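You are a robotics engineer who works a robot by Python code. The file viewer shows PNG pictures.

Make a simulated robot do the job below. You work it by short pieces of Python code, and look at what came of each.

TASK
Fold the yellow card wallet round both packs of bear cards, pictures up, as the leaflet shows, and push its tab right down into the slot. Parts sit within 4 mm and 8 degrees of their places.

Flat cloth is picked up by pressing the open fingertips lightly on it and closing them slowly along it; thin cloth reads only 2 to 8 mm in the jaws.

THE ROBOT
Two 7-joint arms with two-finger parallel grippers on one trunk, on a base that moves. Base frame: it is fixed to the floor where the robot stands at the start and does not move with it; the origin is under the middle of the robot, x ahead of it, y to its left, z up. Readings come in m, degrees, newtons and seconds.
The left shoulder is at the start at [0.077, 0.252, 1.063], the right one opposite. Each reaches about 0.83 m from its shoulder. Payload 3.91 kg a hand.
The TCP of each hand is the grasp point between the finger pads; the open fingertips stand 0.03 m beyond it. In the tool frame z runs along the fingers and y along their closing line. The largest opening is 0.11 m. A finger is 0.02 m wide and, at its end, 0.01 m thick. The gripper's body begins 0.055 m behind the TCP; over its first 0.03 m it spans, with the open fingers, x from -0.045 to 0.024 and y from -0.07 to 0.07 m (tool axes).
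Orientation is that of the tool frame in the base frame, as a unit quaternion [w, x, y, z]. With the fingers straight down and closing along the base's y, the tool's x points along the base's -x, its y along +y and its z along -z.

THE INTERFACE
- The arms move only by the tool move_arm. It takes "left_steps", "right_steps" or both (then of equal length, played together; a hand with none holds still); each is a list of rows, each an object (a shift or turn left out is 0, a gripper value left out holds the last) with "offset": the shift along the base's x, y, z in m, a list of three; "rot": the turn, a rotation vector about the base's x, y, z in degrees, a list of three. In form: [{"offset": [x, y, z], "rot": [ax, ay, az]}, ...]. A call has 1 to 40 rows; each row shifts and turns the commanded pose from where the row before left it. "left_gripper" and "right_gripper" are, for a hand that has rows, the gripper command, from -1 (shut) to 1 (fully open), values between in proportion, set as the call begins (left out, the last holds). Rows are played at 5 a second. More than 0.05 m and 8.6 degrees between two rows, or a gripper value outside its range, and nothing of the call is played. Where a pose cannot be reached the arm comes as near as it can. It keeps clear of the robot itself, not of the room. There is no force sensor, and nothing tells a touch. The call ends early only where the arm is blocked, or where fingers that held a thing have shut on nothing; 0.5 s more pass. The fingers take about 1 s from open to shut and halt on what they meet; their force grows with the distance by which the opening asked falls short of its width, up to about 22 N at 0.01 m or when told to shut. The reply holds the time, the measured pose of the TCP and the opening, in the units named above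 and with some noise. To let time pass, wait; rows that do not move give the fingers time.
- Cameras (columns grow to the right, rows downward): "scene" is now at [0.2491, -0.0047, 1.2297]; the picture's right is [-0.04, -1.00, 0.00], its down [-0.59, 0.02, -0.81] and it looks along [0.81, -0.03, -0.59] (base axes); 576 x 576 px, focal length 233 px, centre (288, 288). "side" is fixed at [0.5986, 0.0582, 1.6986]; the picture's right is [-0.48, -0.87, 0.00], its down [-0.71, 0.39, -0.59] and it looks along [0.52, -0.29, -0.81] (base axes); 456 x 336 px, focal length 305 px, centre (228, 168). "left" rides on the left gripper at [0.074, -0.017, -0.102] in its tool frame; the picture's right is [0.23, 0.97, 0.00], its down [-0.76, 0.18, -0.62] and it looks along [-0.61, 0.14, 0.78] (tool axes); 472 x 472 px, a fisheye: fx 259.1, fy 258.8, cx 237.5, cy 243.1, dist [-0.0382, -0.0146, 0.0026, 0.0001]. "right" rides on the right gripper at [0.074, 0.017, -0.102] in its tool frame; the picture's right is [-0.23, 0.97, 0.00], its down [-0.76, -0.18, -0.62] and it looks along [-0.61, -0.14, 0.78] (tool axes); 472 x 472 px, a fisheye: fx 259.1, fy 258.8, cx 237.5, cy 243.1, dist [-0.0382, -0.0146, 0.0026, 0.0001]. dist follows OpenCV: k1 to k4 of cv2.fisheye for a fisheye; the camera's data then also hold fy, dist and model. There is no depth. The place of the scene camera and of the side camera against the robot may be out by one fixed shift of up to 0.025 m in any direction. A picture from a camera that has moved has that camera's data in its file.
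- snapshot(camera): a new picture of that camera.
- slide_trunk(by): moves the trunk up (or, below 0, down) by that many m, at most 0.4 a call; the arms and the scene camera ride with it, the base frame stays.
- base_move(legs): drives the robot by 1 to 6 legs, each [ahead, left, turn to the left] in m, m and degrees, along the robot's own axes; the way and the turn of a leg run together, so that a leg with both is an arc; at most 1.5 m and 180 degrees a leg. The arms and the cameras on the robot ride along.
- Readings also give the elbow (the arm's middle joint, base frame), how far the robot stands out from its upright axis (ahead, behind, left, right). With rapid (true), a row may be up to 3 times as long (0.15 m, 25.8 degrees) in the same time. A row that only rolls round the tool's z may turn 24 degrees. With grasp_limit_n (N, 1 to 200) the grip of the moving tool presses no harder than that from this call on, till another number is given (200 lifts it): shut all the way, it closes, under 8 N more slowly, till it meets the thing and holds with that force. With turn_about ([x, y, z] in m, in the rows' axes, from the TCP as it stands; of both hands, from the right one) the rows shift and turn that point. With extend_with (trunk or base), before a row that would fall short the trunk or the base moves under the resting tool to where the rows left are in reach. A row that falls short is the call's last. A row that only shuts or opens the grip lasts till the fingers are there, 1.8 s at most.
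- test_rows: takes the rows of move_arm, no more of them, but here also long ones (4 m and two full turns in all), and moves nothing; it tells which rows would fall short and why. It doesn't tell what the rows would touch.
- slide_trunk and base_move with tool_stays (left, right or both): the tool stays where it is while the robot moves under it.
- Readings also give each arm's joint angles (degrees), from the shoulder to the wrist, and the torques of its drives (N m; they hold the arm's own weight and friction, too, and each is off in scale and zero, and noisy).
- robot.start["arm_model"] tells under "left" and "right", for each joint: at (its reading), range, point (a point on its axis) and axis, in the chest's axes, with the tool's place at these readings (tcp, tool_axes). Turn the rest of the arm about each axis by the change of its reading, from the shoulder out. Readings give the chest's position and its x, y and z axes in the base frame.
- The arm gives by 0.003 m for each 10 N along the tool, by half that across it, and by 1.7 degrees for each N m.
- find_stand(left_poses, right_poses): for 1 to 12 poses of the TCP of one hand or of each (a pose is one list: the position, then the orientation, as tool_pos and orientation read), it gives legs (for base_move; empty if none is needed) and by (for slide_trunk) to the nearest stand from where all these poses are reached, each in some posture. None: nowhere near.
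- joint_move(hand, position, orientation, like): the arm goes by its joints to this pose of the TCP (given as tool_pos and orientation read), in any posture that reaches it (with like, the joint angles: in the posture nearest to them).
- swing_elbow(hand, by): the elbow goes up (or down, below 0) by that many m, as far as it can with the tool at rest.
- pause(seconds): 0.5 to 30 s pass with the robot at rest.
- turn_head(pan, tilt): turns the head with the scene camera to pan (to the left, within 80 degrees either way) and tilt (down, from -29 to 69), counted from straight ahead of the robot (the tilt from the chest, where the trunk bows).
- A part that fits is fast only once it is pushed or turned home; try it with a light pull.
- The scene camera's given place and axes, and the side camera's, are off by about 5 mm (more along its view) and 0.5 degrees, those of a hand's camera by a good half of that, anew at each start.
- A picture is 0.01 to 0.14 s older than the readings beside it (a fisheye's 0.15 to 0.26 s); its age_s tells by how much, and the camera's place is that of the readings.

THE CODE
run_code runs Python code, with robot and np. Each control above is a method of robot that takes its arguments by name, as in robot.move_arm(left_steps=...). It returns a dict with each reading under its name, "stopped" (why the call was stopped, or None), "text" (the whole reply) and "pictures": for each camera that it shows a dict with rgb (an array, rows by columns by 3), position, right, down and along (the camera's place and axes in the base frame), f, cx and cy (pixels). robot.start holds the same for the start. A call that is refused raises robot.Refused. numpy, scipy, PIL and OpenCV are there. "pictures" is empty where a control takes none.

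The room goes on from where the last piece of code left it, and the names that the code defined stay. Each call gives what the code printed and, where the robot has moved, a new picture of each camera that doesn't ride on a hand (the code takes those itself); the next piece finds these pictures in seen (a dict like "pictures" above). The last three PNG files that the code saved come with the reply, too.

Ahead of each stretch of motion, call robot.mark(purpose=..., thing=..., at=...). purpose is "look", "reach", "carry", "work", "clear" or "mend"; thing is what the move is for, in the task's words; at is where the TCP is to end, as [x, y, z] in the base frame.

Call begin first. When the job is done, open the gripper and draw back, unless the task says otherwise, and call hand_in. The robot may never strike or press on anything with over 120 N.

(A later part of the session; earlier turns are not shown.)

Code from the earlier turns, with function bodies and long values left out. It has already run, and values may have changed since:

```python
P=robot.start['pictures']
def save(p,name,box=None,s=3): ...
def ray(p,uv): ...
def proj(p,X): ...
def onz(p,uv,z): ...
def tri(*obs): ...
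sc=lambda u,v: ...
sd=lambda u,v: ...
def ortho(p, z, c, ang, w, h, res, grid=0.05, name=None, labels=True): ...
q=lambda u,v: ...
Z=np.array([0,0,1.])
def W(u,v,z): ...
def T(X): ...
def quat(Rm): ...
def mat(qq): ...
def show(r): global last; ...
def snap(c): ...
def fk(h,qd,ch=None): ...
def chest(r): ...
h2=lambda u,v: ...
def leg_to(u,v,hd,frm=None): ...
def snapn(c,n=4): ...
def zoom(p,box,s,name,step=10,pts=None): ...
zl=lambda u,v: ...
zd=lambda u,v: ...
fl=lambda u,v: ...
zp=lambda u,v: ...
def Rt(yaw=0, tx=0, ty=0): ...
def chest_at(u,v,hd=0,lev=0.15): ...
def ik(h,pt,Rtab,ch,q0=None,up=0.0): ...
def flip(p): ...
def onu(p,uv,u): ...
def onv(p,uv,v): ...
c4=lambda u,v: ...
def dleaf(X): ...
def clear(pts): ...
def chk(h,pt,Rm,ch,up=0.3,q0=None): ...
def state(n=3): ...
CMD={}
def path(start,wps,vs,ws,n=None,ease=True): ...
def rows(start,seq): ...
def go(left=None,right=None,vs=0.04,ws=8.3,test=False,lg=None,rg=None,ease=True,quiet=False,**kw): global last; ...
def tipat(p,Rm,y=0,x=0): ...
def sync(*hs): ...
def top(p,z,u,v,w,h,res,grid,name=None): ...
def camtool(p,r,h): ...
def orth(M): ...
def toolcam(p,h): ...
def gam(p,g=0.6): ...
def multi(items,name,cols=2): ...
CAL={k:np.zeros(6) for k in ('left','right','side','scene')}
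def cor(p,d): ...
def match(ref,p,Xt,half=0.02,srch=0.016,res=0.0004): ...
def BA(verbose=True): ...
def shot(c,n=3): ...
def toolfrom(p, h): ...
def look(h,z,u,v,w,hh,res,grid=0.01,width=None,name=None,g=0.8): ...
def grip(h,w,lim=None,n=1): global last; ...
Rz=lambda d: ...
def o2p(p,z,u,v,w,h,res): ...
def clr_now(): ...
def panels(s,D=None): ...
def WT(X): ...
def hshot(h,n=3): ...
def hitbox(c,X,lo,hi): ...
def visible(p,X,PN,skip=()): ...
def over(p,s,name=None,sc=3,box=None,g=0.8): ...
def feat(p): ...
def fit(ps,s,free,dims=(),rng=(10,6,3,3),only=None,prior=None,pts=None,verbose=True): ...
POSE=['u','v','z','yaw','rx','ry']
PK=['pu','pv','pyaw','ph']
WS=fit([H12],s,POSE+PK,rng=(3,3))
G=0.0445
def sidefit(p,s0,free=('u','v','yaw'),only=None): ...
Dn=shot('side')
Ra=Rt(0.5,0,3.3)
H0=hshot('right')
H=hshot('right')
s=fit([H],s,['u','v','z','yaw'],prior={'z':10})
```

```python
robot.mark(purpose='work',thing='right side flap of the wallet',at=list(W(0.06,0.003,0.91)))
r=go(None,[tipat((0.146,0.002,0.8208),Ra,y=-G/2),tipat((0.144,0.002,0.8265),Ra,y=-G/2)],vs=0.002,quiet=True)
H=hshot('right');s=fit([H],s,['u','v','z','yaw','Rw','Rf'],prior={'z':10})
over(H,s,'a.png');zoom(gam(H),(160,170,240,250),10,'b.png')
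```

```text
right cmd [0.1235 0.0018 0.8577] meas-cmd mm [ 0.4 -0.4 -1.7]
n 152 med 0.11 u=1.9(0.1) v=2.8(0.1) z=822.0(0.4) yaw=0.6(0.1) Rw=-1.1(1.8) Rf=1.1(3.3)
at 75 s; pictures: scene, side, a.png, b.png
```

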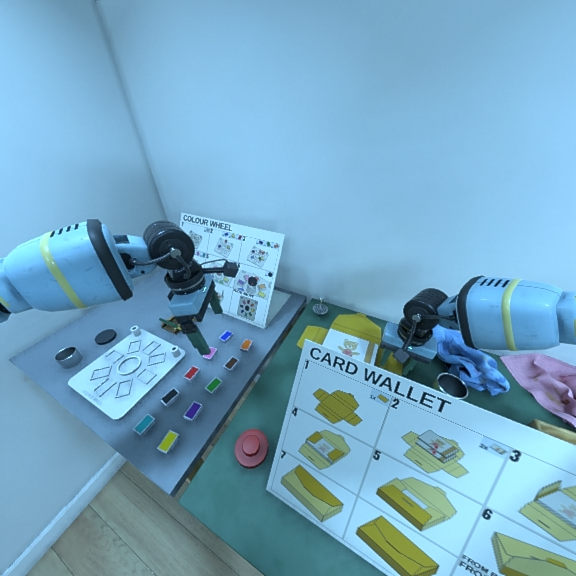

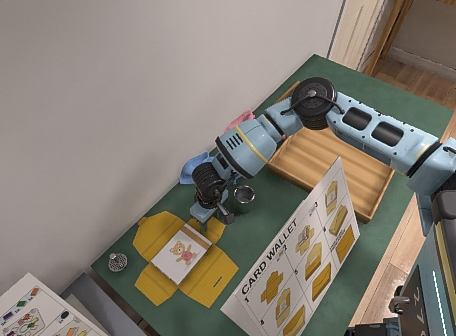

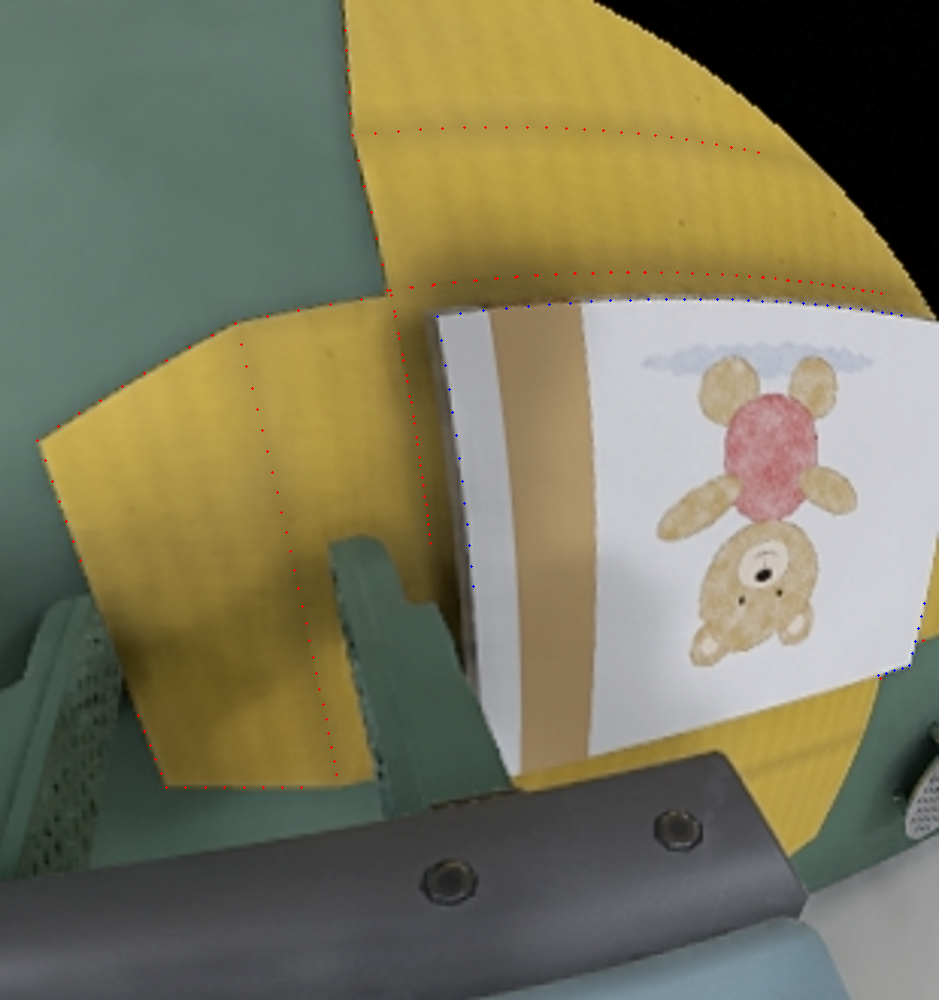

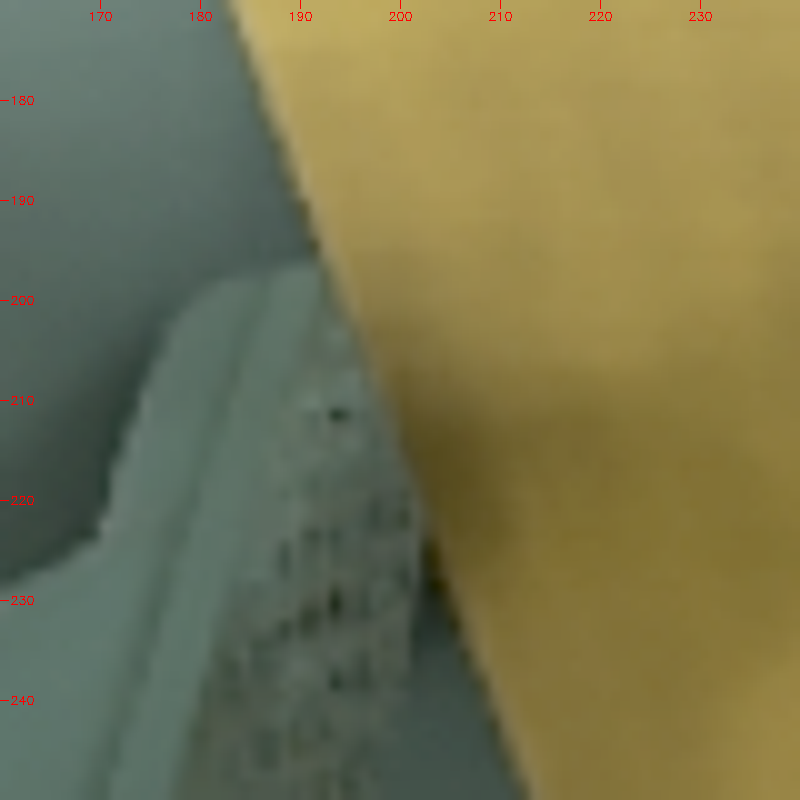

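```python
WS.update(u=2.0,v=2.6,z=821.5,yaw=0.55,Rw=0,Rf=0)
Rb=Rt(-89.45,0,-1.0)
robot.mark(purpose='mend',thing='right side flap of the wallet',at=list(W(0.144,0.004,0.85)))
r=go(None,[tipat((0.128,0.002,0.842),Rt(-8,0,2)),tipat((0.144,0.004,0.842),Rt(-80,0,0)),tipat((0.144,0.004,0.830),Rb)],rg=0.104,quiet=True);clr_now()
H=hshot('right');s=fit([H],WS,POSE+PK,prior={'z':10})
over(H,s,'a.png');
```

```text
right cmd [0.1435 0.004  0.86  ] meas-cmd mm [ 0.9  0.2 -0.4]
left leaflet clearance 0.2
right leaflet clearance 0.062
n 218 med 0.09 u=1.6(0.1) v=3.0(0.2) z=821.0(0.5) yaw=0.1(0.1) rx=0.1(0.1) ry=0.3(0.3) pu=-0.0(0.2) pv=-0.9(0.2) pyaw=0.2(0.2) ph=14.3(0.4)
at 78 s; pictures: scene, side, a.png
```

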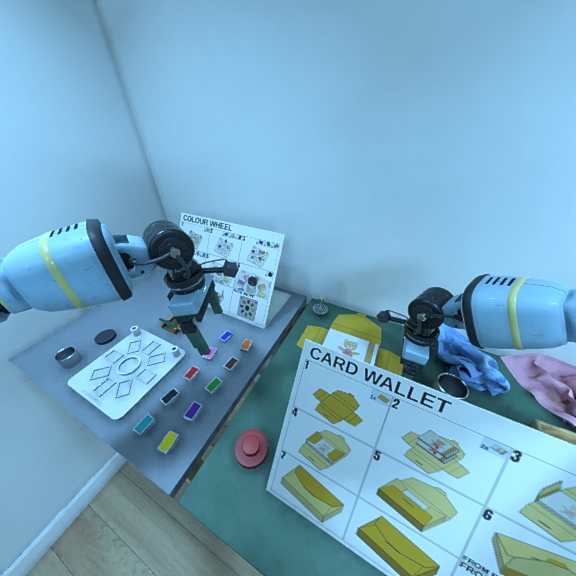

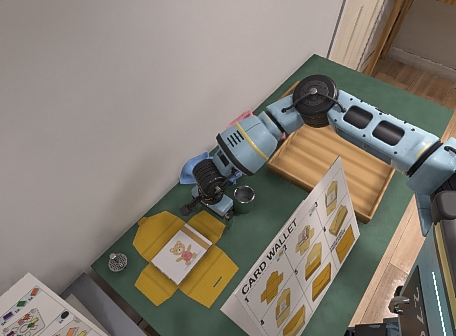

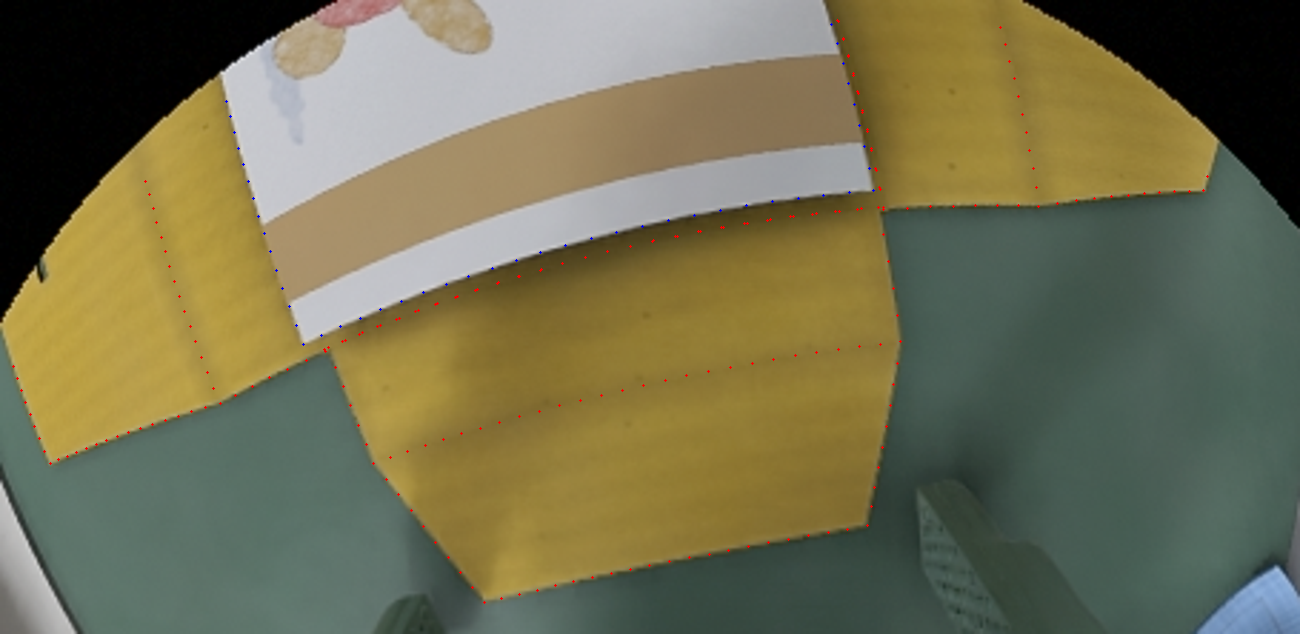

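```python
Rb=Rt(-89.8,0,-0.8)
r=go(None,tipat((0.143,0.0033,0.8202),Rb),vs=0.005,quiet=True);print(last['right_joint torques'])
grip('right',0.08,6)
H=hshot('right');s=fit([H],s,['u','v','z','yaw','Rw','Rf','rx'],prior={'z':10,'rx':1})
zoom(gam(H),(120,130,370,270),5,'a.png')
```

```text
right cmd [0.1426 0.0033 0.8502] meas-cmd mm [ 2.4 -0.2  0.7]
[17.68, -1.68, 6.96, 0.09, 0.11, -0.35, -0.09]
right width 0.0911 None
n 201 med 0.19 u=-0.3(0.1) v=3.5(0.1) z=820.6(0.2) yaw=-0.2(0.1) Rw=-0.1(0.9) Rf=0.5(1.5) rx=0.0(0.2)
at 80 s; pictures: scene, side, a.png
```

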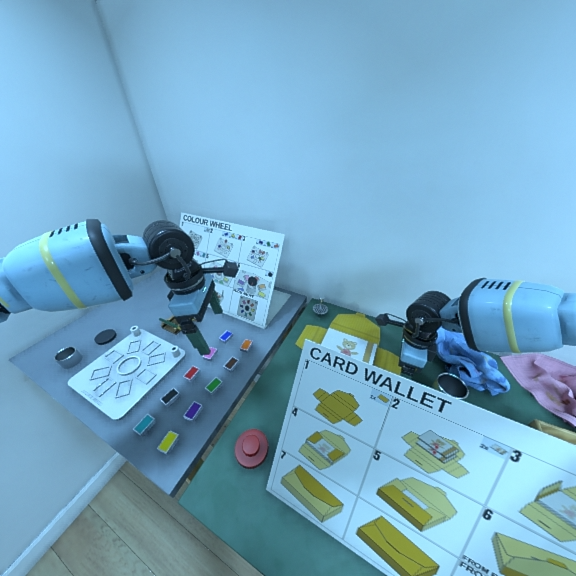

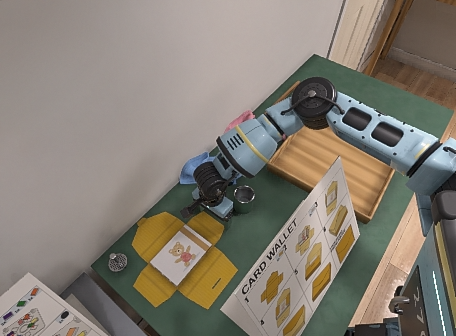

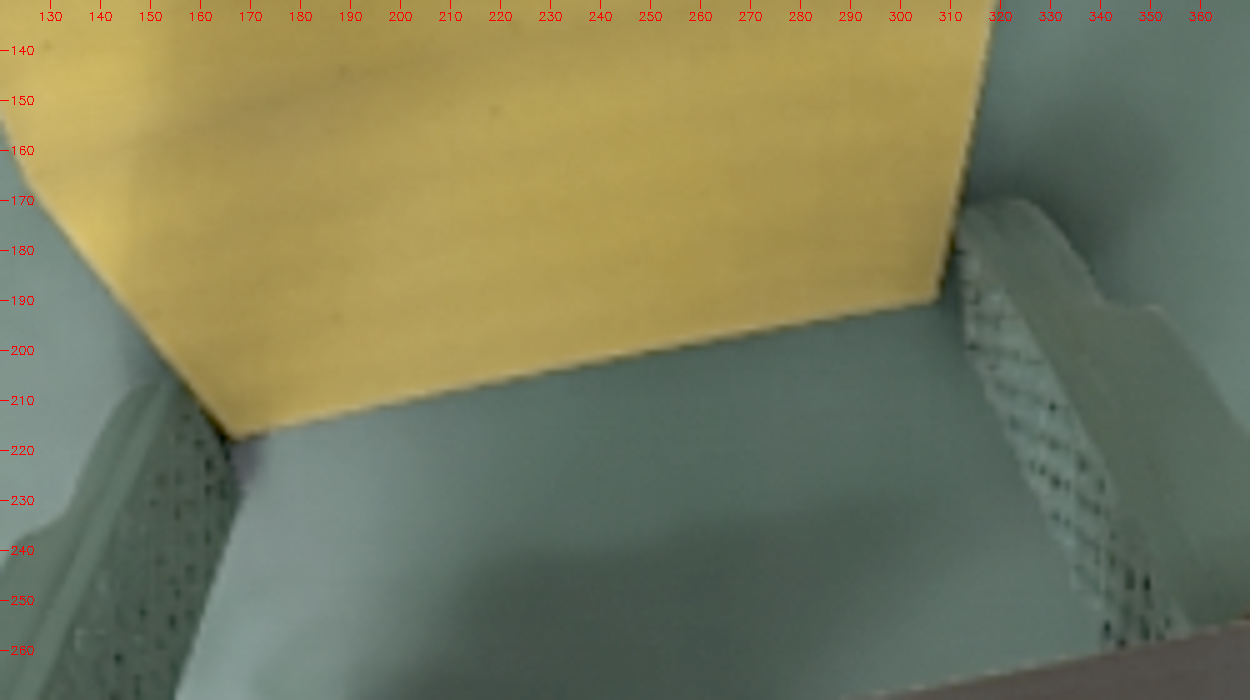

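```python
robot.mark(purpose='work',thing='right side flap of the wallet',at=list(W(0.13,0.003,0.887)))
uh,rr=0.0757,0.0573
arc=lambda th:tipat((uh+rr*np.cos(np.radians(th)),0.0033,0.8207+rr*np.sin(np.radians(th))),Rb,x=0.01)
r=go(None,[arc(t) for t in range(5,41,5)],vs=0.008,quiet=True);print(last['right_gripper_width'])
H=hshot('right');s.update(Rw=35,Rf=5);s=fit([H],s,['u','v','z','yaw','Rw','Rf'],prior={'z':10})
over(H,s,'a.png',box=(20,0,450,300));
```

```text
clock: 81.4
left_tool_pos: [0.6441, 0.1841, 1.0087]
left_orientation: [0.023, 0.94, -0.335, 0.067]
left_gripper_width: 0.1101
left_joint angles: [102.5, 36.6, -88.0, 90.6, -88.6, 83.0, -35.2]
left_joint torques: [19.02, -0.98, 8.56, 1.89, 0.09, 0.19, 0.12]
left_elbow: [0.3124, 0.1916, 1.1989]
right_tool_pos: [1.0031, -0.1184, 0.8722]
right_orientation: [0.007, 0.552, 0.834, -0.004]
right_gripper_width: 0.0803
right_joint angles: [108.6, 40.3, -122.0, 82.8, -84.3, 60.7, -22.8]
right_joint torques: [18.7, 0.01, 7.39, -0.49, -0.1, -0.07, 0.04]
right_elbow: [0.9699, -0.3827, 1.214]
right joints allow a turn about the tool's z of: [200.0, -150.0]
trunk travel left (down, up): [-0.474, 0.04]
robot x, y, heading: [0.4346, -0.3273, 49.8]
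stands out: [0.601, 0.28, 0.495, 0.527]
chest position: [0.4412, -0.3136, 1.2258]
chest axes: [[0.6213, 0.7308, -0.2827], [-0.7619, 0.6477, -0.0001], [0.1831, 0.2154, 0.9592]]
head pan, tilt: [0.1, 37.9]
stopped in row 5 (right hand): the held thing left the tool; the commanded pose is now the measured one
right cmd [0.1292 0.0033 0.8877] meas-cmd mm [  9.8  -0.5 -15.5]
0.0803
n 219 med 0.11 u=-15.4(0.1) v=1.2(0.1) z=837.0(0.2) yaw=0.6(0.1) Rw=0.5(1.1) Rf=1.2(1.9)
at 81 s; pictures: scene, side, a.png
```

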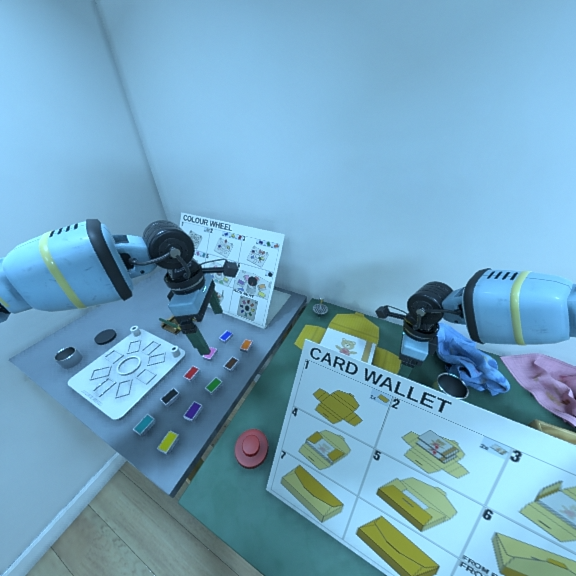

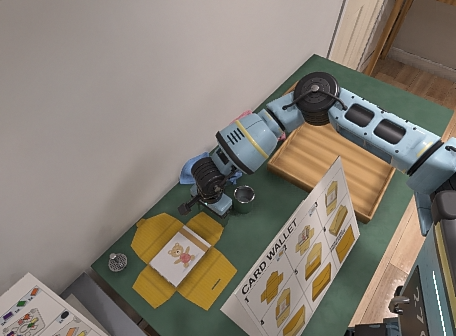

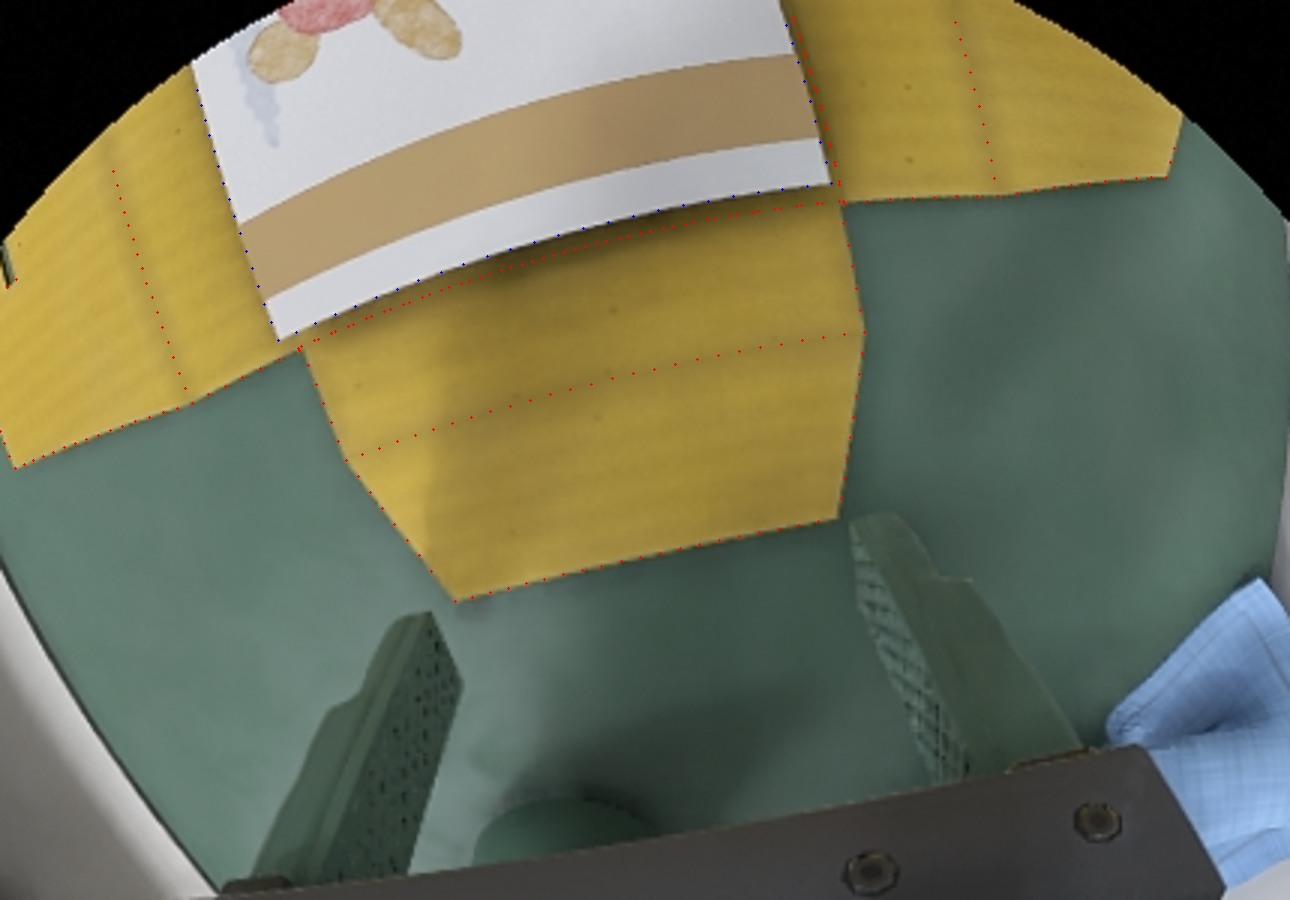

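```python
sync('right')
H=hshot('right');s.update(u=-5,z=821,Rw=0,Rf=0);s=fit([H],s,['u','v','z','yaw','Rw','Rf'],prior={'z':10})
robot.mark(purpose='mend',thing='right side flap of the wallet',at=list(W(0.133,0.003,0.85)))
Rb=Rt(-90+s['yaw'],0,-0.5); uh=s['u']/1000+0.076; rr=0.052; vv=s['v']/1000+0.128*np.sin(np.radians(s['yaw']))
r=go(None,[tipat((uh+rr,vv,0.832),Rb,x=0.01),tipat((uh+rr,vv,0.826),Rb,x=0.01)],vs=0.006,rg=0.104,quiet=True)
H=hshot('right');s=fit([H],s,['u','v','z','yaw','Rw','Rf','rx'],prior={'z':10,'rx':1});print(last['right_gripper_width'],last['right_joint torques'])
```

```text
n 219 med 0.1 u=-5.5(0.1) v=1.4(0.1) z=821.3(0.2) yaw=0.4(0.1) Rw=0.8(1.1) Rf=1.1(1.9)
right cmd [0.1323 0.0022 0.8561] meas-cmd mm [0.4 0.3 0.7]
n 225 med 0.1 u=-4.2(0.1) v=2.4(0.1) z=818.6(0.2) yaw=0.2(0.1) Rw=0.9(1.0) Rf=1.0(1.6) rx=0.2(0.1)
0.1043 [18.31, -0.49, 7.46, -0.67, -0.07, -0.09, -0.06]
at 83 s; pictures: scene, side
```

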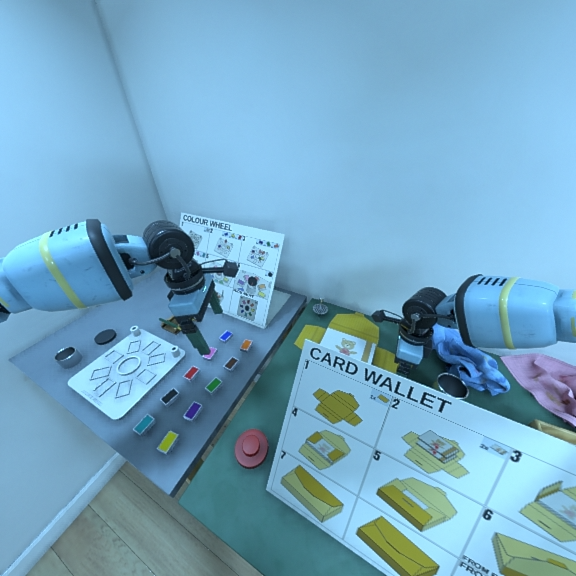

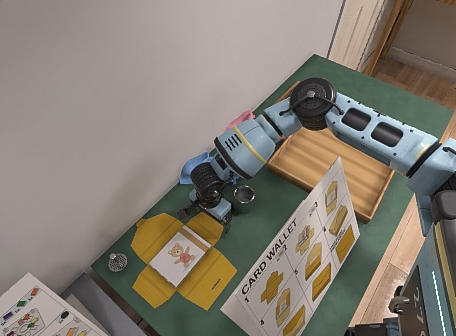

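```python
uh=s['u']/1000+0.076; vv=0.0028; z0=0.8178
r=go(None,tipat((uh+rr,vv,z0),Rb,x=0.01),vs=0.005,quiet=True);print(last['right_joint torques'])
H0=hshot('right');s=fit([H0],s,['u','v','z','yaw','Rw','Rf','rx'],prior={'z':10,'rx':1})
grip('right',0.085,2);print(last['clock'],last['right_joint torques'])
H=hshot('right');s=fit([H],s,['u','v','z','yaw','Rw','Rf','rx'],prior={'z':10,'rx':1})
multi([(gam(p,0.5),b,12,None) for p in (H0,H) for b in ((125,185,175,235),(295,150,345,200))],'a.png')
```

```text
right cmd [0.1335 0.0029 0.8479] meas-cmd mm [0.9 0.5 2.3]
[16.8, 0.24, 6.29, -0.41, -0.02, -0.06, 0.01]
n 218 med 0.11 u=-3.9(0.1) v=1.9(0.1) z=817.6(0.2) yaw=0.2(0.1) Rw=0.9(0.9) Rf=1.0(1.5) rx=0.2(0.2)
right width 0.0954 None
85.6 [16.02, -0.69, 6.44, -0.74, 0.07, -0.02, -0.09]
n 212 med 0.11 u=-3.5(0.1) v=2.1(0.1) z=817.9(0.2) yaw=0.2(0.1) Rw=1.2(0.9) Rf=0.7(1.5) rx=-0.0(0.2)
at 86 s; pictures: scene, side, a.png
```

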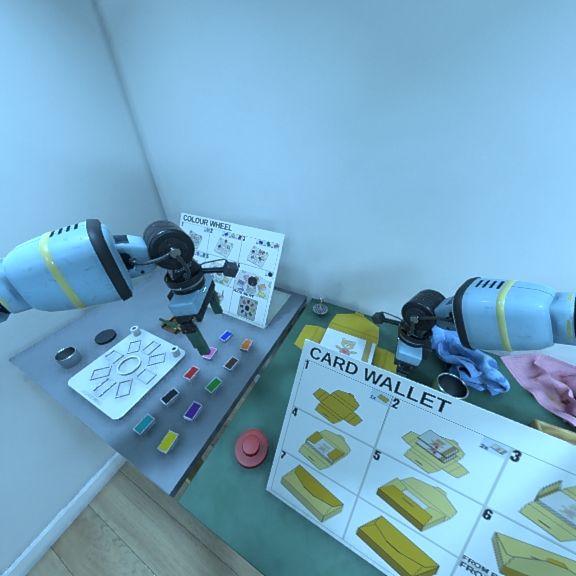

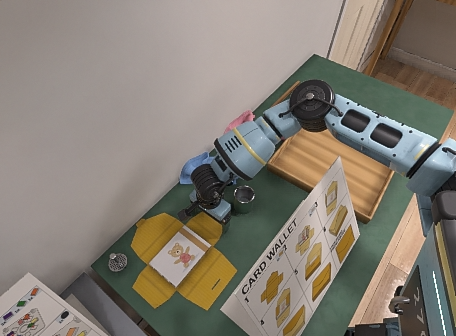

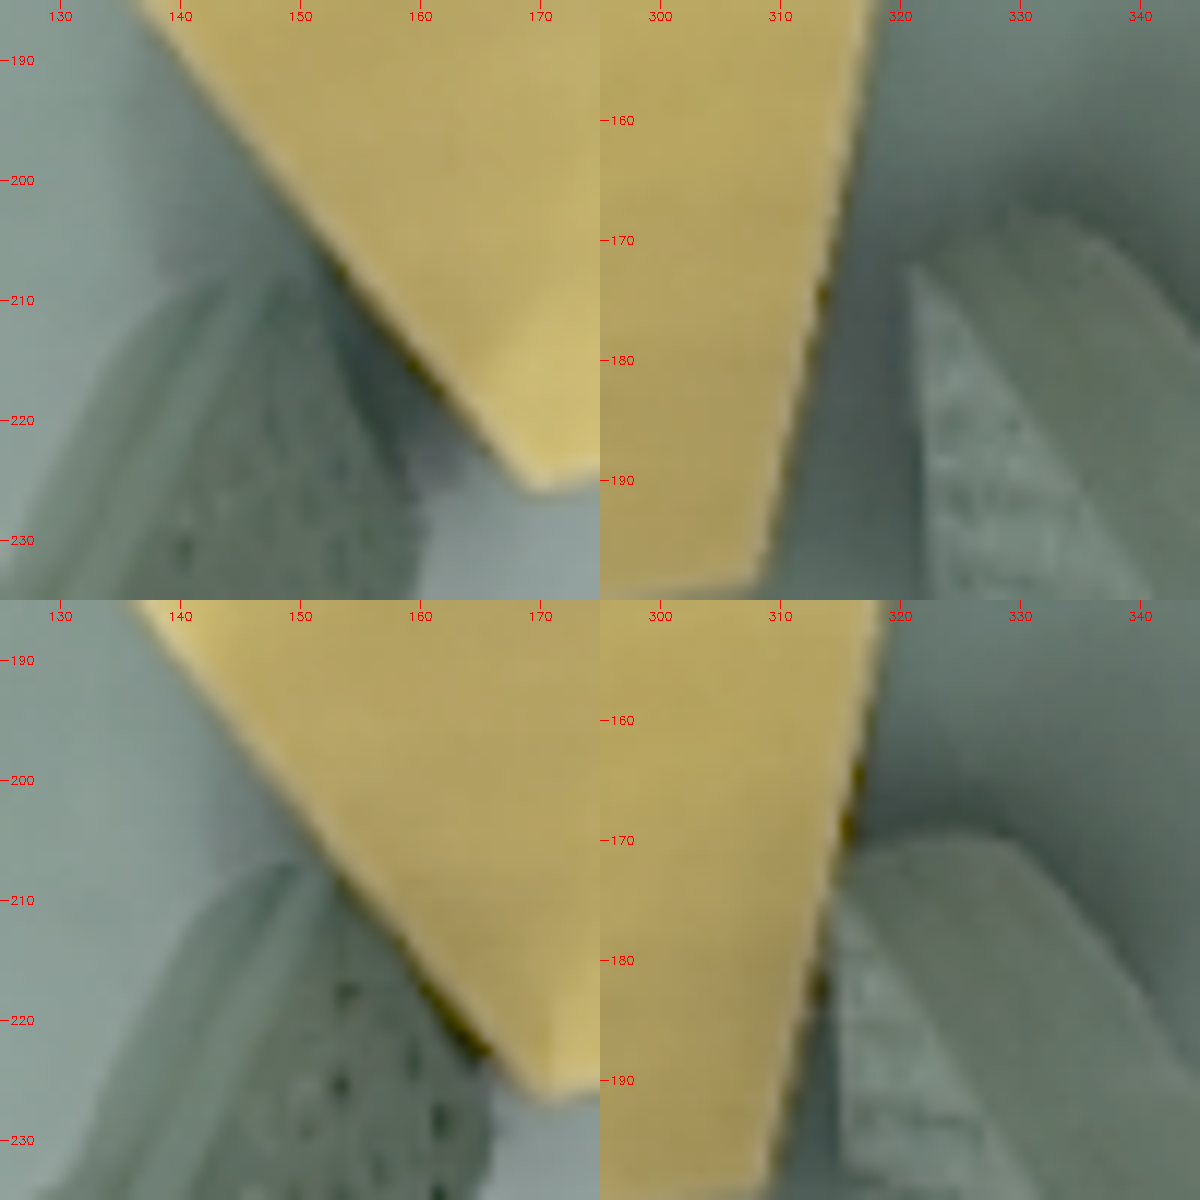

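```python
_go=go
def go(*a,**k):
    import io,contextlib
    b=io.StringIO()
    with contextlib.redirect_stdout(b): r=_go(*a,**k)
    if r is not None and r['stopped']:
        print('STOPPED',r['stopped'],r['clock']); sync(); show(r)
    else: print(b.getvalue(),end='')
    return r
robot.mark(purpose='work',thing='right side flap of the wallet',at=list(W(0.112,0.003,0.892)))
arc=lambda th:tipat((uh+rr*np.cos(np.radians(th)),vv,0.8195+rr*np.sin(np.radians(th))),Rb,x=0.01)
r=go(None,[arc(t) for t in range(5,56,5)],vs=0.0135,ease=False,quiet=True);print(last['right_gripper_width'])
H=hshot('right');save(H,'a.png',None,2.2)
```

```text
right cmd [0.1113 0.0029 0.8922] meas-cmd mm [-0.4  0.3 -0.1]
0.0953
at 87 s; pictures: scene, side, a.png
```

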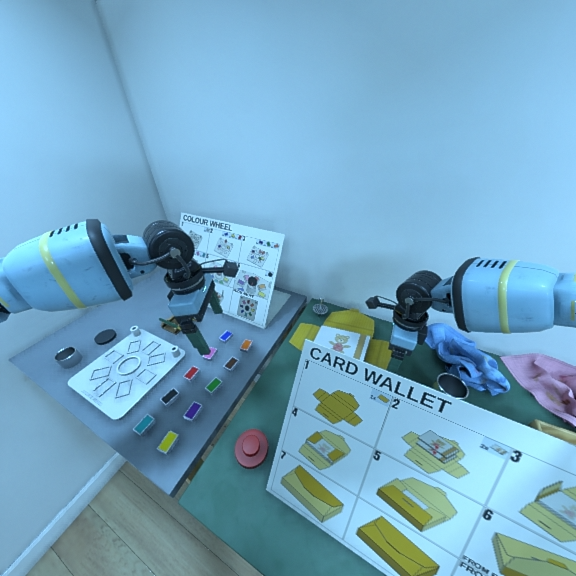

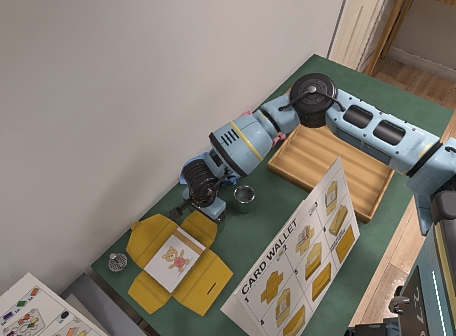

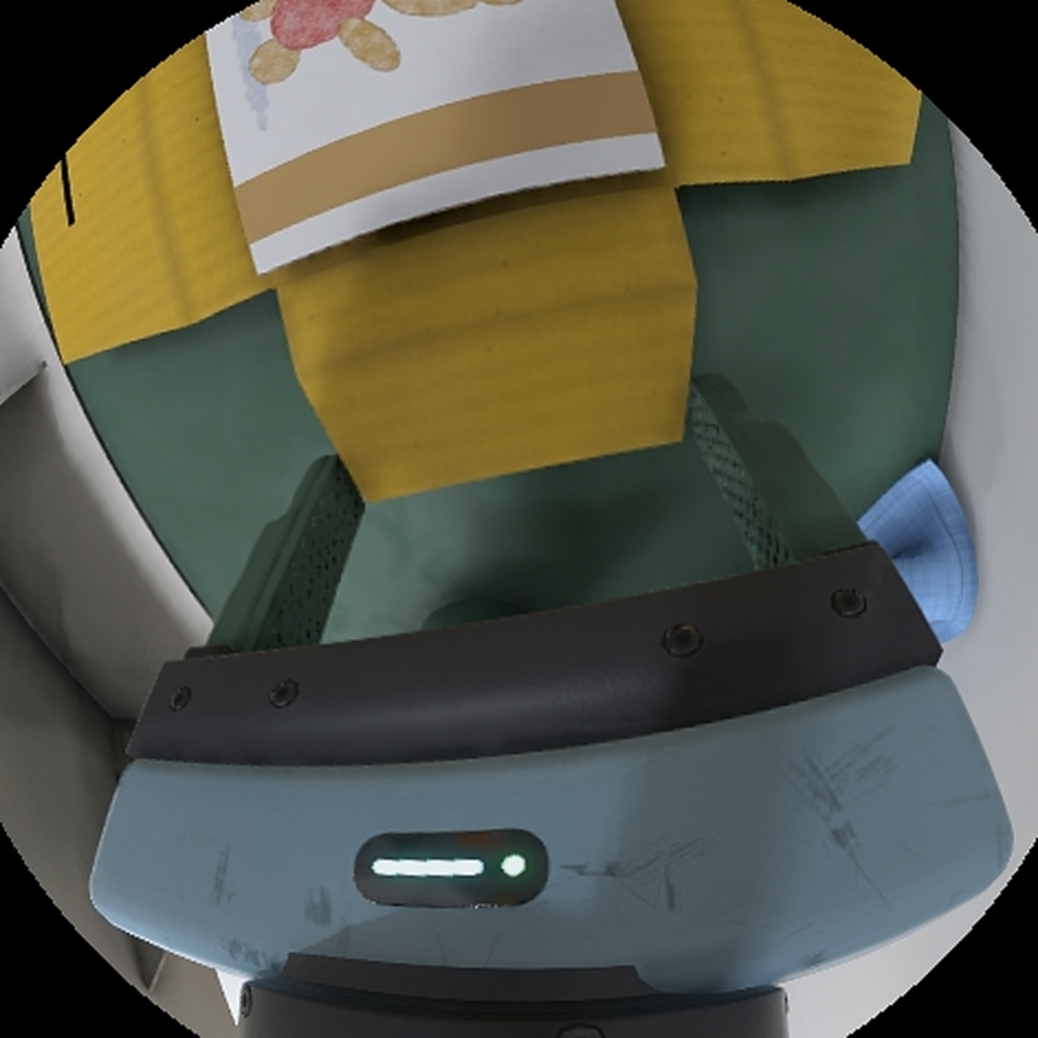

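```python
s1=dict(s);s1.update(u=-22,z=830,ry=-8,Rw=10,Rf=5,Lw=6,Lf=2)
Dn=shot('side',2)
k=lambda u,v:np.array([u,v])/2.2
pts=[(H,'Rf',2,k(682,441)),(H,'Rf',3,k(368,503)),(H,'Rw',2,k(697,282)),(H,'Rw',1,k(676,187)),(H,'Rw',0,k(276,290)),(H,'Bl',5,k(910,164)),(H,'Ff',2,k(64,365))]
s1=fit([H],s1,POSE+['Rw','Rf'],rng=(0,),pts=pts,prior={'z':20,'rx':1,'ry':20})
s1=fit([H,Dn],s1,POSE+['Rw','Rf','Fw','Bw','Lw','pu','pv'],rng=(5,3,2,2),prior={'z':20,'rx':1,'ry':20})
over(H,s1,'a.png');over(Dn,s1,'b.png');
```

```text
n 50 med 0.24 u=-22.1(0.6) v=1.5(0.3) z=834.2(4.5) yaw=0.4(0.1) rx=0.2(0.2) ry=-7.7(3.7) Rw=17.4(4.6) Rf=-9.2(4.1)
n 773 med 0.3 u=-23.6(0.2) v=0.8(0.2) z=833.4(0.5) yaw=0.9(0.1) rx=1.9(0.5) ry=-8.4(0.5) Rw=11.6(1.9) Rf=8.4(4.8) Fw=2.2(0.7) Bw=-1.5(1.0) Lw=9.6(3.0) pu=1.2(0.3) pv=-0.1(0.2)
at 87 s; pictures: a.png, b.png
```

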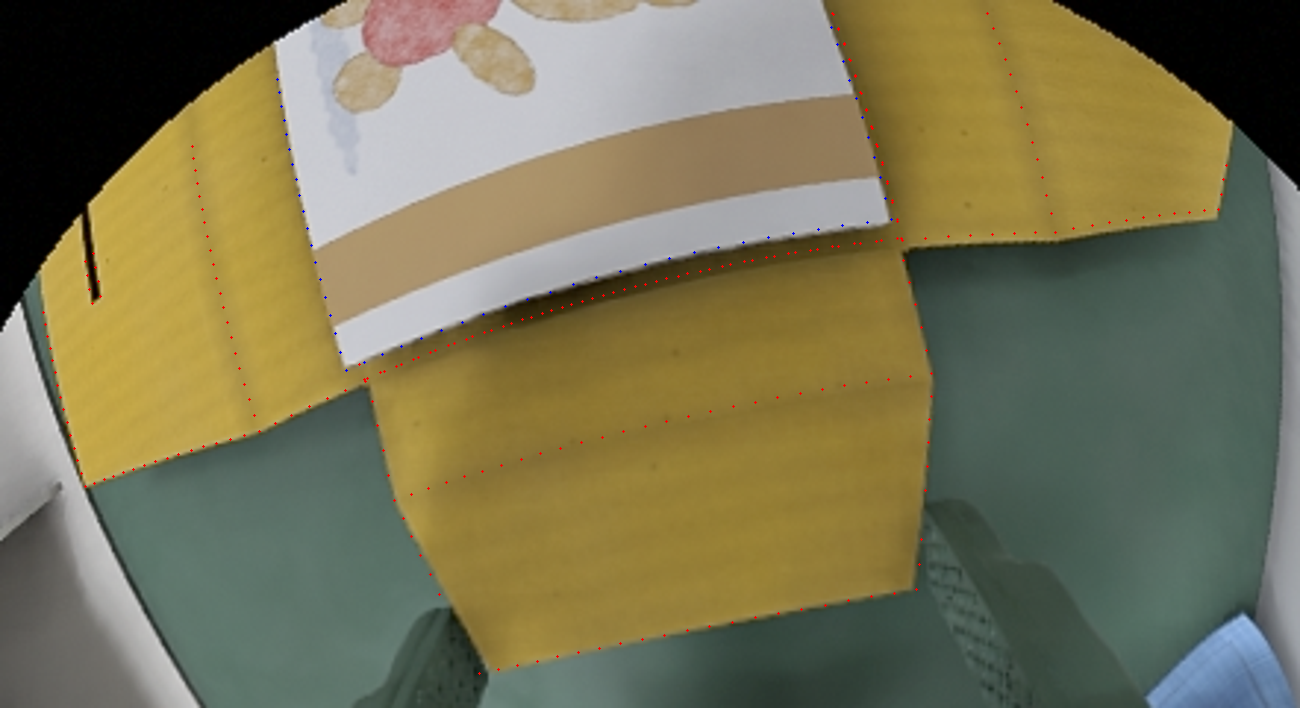

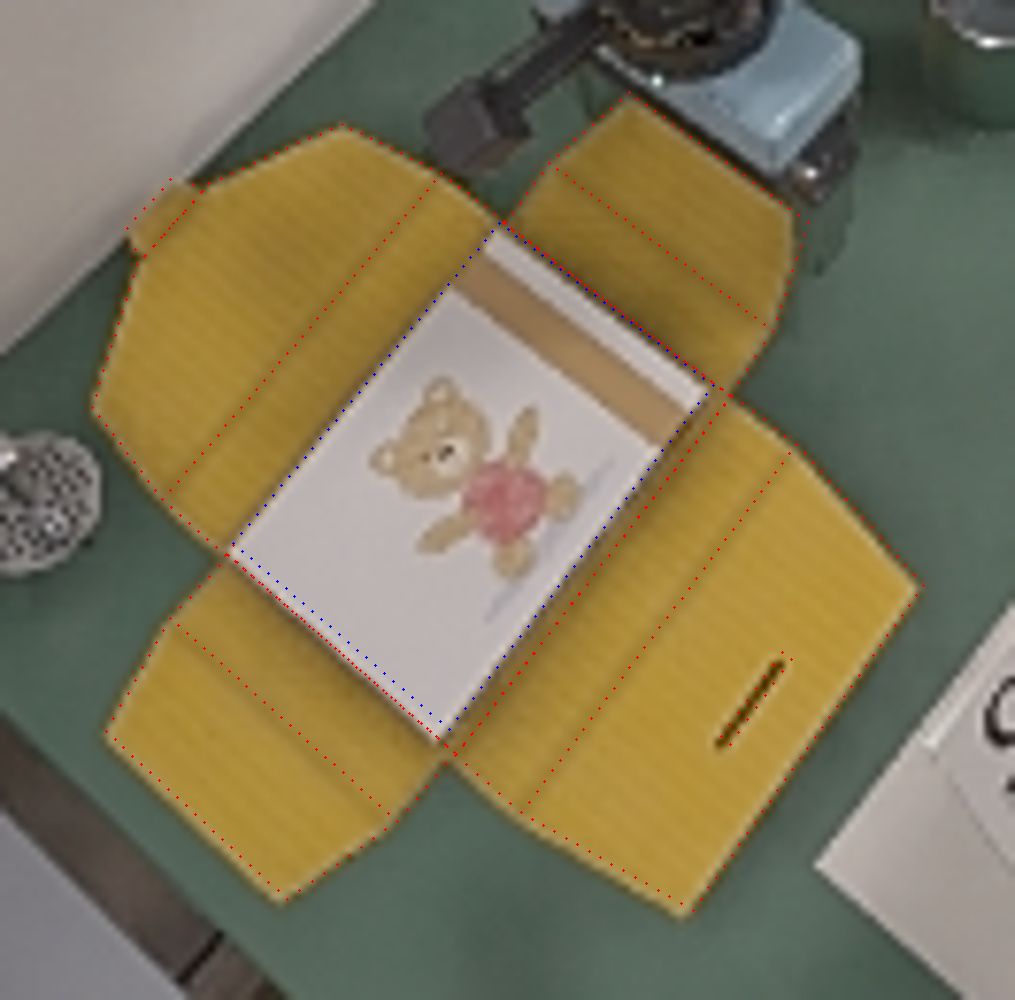

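```python
def Rl(az,tilt,roll=0):
    # fingers point toward azimuth az (deg from +u), tilt from vertical; camera on top at roll 0
    a=np.radians(az);t=np.radians(tilt); f=np.array([np.cos(a),np.sin(a),0])
    z=f*np.sin(t)-Z*np.cos(t); x=f*np.cos(t)+Z*np.sin(t)
    return np.array([x,np.cross(z,x),z]).T@Rz(roll)
def spheres(h,t,Rm,w=0.03):
    S=[(0,0,-0.19,0.066),(0,0,-0.135,0.043),(0.084,0.02*(1 if h=='right' else -1),-0.113,0.03),(0.055,0.012*(1 if h=='right' else -1),-0.125,0.018)]
    for x in (-0.035,-0.01,0.016):
        for y in np.linspace(-0.06,0.06,5):
            for z in (-0.065,-0.085,-0.105): S.append((x,y,z,0.012))
    for sg in (-1,1):
        for z in (-0.04,-0.02): S.append((0,sg*(w/2+0.007),z,0.012))
    S=np.array(S); return t+S[:,:3]@Rm.T,S[:,3]
def armsph(pts):
    s,e,w=pts[1],pts[3],pts[5]; t=np.linspace(0.1,0.85,8)[:,None]
    return np.vstack([s+(e-s)*t,e+(w-e)*t,e]),np.r_[np.full(8,.055),[.05,.05,.045,.05,.06,.062,.062,.055],.08]
def envclr(C,r_):
    d={'leaf':(dleaf(C)-r_).min(),'wall':(0.19-C[:,1]-r_).min(),'table':(C[:,2]-r_-0.82).min()}
    def cyl(c,rad,top): return (np.hypot(np.clip(np.linalg.norm(C[:,:2]-c,axis=1)-rad,0,None),np.clip(C[:,2]-top,0,None))-r_).min()
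    d['cup']=cyl((0.2345,-0.041),0.033,0.892); d['strain']=min(cyl((-0.138,0.128),0.008,0.885),cyl((-0.138,0.128),0.027,0.845)); d['red']=cyl((-0.108,-0.285),0.04,0.855); d['cloth']=cyl((0.27,0.13),0.09,0.89)
    X=C-np.array([-0.68,-0.027,0.82]); Lb_=np.array([0,0.144,0.263]); u=np.clip(X[:,0],0,0.42); t=np.clip(X@Lb_/(Lb_@Lb_),0,1)
    d['leaf2']=(np.linalg.norm(X-u[:,None]*np.array([1,0,0])-t[:,None]*Lb_,axis=1)-r_).min()
    return d
def plan(left=None,right=None,ch=None,wl=0.03,wr=0.03,q0=None,up=0.0):
    ch=ch or chest(last); SP={}
    for h,ps,w in (('left',left or CMD['left'],wl),('right',right or CMD['right'],wr)):
        x,ep,er,pts=ik(h,ps[0],ps[1],ch,np.array((q0 or {}).get(h,last[h+'_joint angles']),float),up if h=='right' else 0)
        C,r_=spheres(h,*ps,w); C2,r2=armsph(pts); C=np.vstack([C,C2]); r_=np.r_[r_,r2]; SP[h]=(C,r_)
        if (left if h=='left' else right) is not None:
            print(h[0],x.round(0),'ERR %.3f %.1f'%(ep,er) if ep>0.001 else '',{k:int(v*1000) for k,v in envclr(C,r_).items() if v<0.04},end=' | ')
    (A,ra),(C,rc)=SP['left'],SP['right']
    print('hands',int(1000*(np.linalg.norm(A[:,None]-C[None],axis=2)-ra[:,None]-rc[None]).min()))
for az,tl in ((50,50),(40,50),(55,55)):
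    HL=tipat((-0.02,-0.025,0.8345),Rl(az,tl),x=-0.01)
    for R_p in (arc(12),arc(90),tipat((0.05,0.003,0.84),Rb)): plan(HL,R_p,wr=0.095)
```

```text
l [  75.    3.  -80.   59. -106.   32.  -20.]  {} | r [ 106.   40. -120.   81.  -85.   61.  -24.]  {'cup': 37, 'cloth': 36} | hands 77
l [  75.    3.  -80.   59. -106.   32.  -20.]  {} | r [ 108.   34. -117.   78.  -83.   66.  -22.]  {} | hands 37
l [  75.    3.  -80.   59. -106.   32.  -20.]  {} | r [ 101.   29. -110.   70.  -87.   67.  -22.]  {} | hands 20
l [ 74.  -1. -74.  50. -91.  40. -46.]  {} | r [ 106.   40. -120.   81.  -85.   61.  -24.]  {'cup': 37, 'cloth': 36} | hands 76
l [ 74.  -1. -74.  50. -91.  40. -46.]  {} | r [ 108.   34. -117.   78.  -83.   66.  -22.]  {} | hands 33
l [ 74.  -1. -74.  50. -91.  40. -46.]  {} | r [ 101.   29. -110.   70.  -87.   67.  -22.]  {} | hands 14
l [  72.    5.  -80.   63. -118.   26.   -7.]  {'table': 36} | r [ 106.   40. -120.   81.  -85.   61.  -24.]  {'cup': 37, 'cloth': 36} | hands 89
l [  72.    5.  -80.   63. -118.   26.   -7.]  {'table': 36} | r [ 108.   34. -117.   78.  -83.   66.  -22.]  {} | hands 53
l [  72.    5.  -80.   63. -118.   26.   -7.]  {'table': 36} | r [ 101.   29. -110.   70.  -87.   67.  -22.]  {} | hands 36
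at 87 s; pictures: none, as the robot has not moved
```

```python
def planpath(left=None,right=None,n=6,**k):
    sq={h:path(CMD[h],w if isinstance(w,list) else [w],0.04,8.3,n,False) for h,w in (('left',left),('right',right)) if w is not None}
    for i in range(n): plan(sq['left'][i] if 'left' in sq else None,sq['right'][i] if 'right' in sq else None,**k)
RH=Rl(52,52)
wl=[tipat((-0.12,-0.10,0.89),RH,x=-0.01),tipat((-0.02,-0.025,0.85),RH,x=-0.01)]
wr=[arc(30),arc(11)]
planpath(wl,wr,wr=0.095)
robot.mark(purpose='reach',thing='packs of bear cards, to hold them down',at=list(W(*wl[-1][0])))
r=go(wl,wr,lg=0.02,vs=0.035)
HLf=hshot('left');H=hshot('right');save(HLf,'a.png',None,2.2)
s2=fit([H],dict(s,Rw=10),POSE+['Rw','Rf']+PK,prior={'z':10,'ry':2})
s3=fit([HLf],dict(s2,z=820.5),POSE+PK,prior={'z':10,'ry':2});over(HLf,s3,'b.png');
```

```text
l [ 95.  35. -84.  91. -92.  72. -29.]  {} | r [ 109.   38. -120.   81.  -83.   63.  -23.]  {} | hands 262
l [ 88.  34. -81.  92. -96.  60. -22.]  {} | r [ 108.   39. -120.   81.  -84.   62.  -23.]  {} | hands 245
l [  82.   31.  -79.   91. -102.   47.  -15.]  {} | r [ 108.   39. -120.   81.  -84.   62.  -23.]  {} | hands 227
l [  77.   26.  -81.   88. -110.   33.   -7.]  {} | r [ 107.   39. -120.   81.  -85.   61.  -23.]  {} | hands 190
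l [  77.   16.  -82.   77. -112.   31.   -7.]  {} | r [ 106.   39. -120.   81.  -85.   61.  -23.]  {} | hands 140
l [  75.    4.  -80.   63. -112.   31.  -12.]  {} | r [ 106.   39. -120.   81.  -86.   60.  -24.]  {'cup': 36, 'cloth': 36} | hands 86
stopped: None  t 89.7
left T [-0.0294 -0.0402  0.877 ] w 0.0218 x [0.382 0.484 0.787] z [ 0.486  0.62  -0.617] elb [-0.265 -0.424  1.055]
   q [76.2, 5.2, -82.3, 64.6, -111.1, 29.7, -10.3] tq [19.74, -3.7, 7.08, 5.0, -0.01, -0.55, 0.12]
right T [0.133  0.0029 0.8591] w 0.0954 x [-1.    -0.007 -0.013] z [ 0.013  0.002 -1.   ] elb [ 0.364 -0.129  1.2  ]
   q [106.1, 39.2, -120.6, 81.0, -85.3, 60.1, -23.2] tq [19.11, -0.67, 8.08, -0.73, 0.1, -0.02, -0.06]
base [ 0.1092 -0.602 ] 49.8 trunk [-0.474, 0.04] out [0.603, 0.28, 0.324, 0.522] chest [ 0.0993 -0.5904  1.2257] [0.1836, 0.2156, 0.9591]
left cmd [-0.0308 -0.0388  0.8763] meas-cmd mm [ 1.3 -1.5  0.7]
right cmd [0.1325 0.0029 0.8595] meas-cmd mm [ 0.5  0.1 -0.4]
n 222 med 0.1 u=-4.9(0.1) v=1.8(0.2) z=819.6(0.6) yaw=0.4(0.1) rx=0.0(0.1) ry=-0.1(0.6) Rw=8.9(1.6) Rf=3.5(2.1) pu=-0.0(0.2) pv=-0.8(0.2) pyaw=0.2(0.2) ph=14.0(0.4)
n 351 med 0.1 u=-3.8(0.2) v=6.3(0.2) z=819.4(0.2) yaw=0.0(0.1) rx=-0.3(0.1) ry=-0.6(0.1) pu=-0.3(0.3) pv=-1.7(0.3) pyaw=0.5(0.2) ph=14.1(0.3)
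at 90 s; pictures: scene, side, a.png, b.png
```

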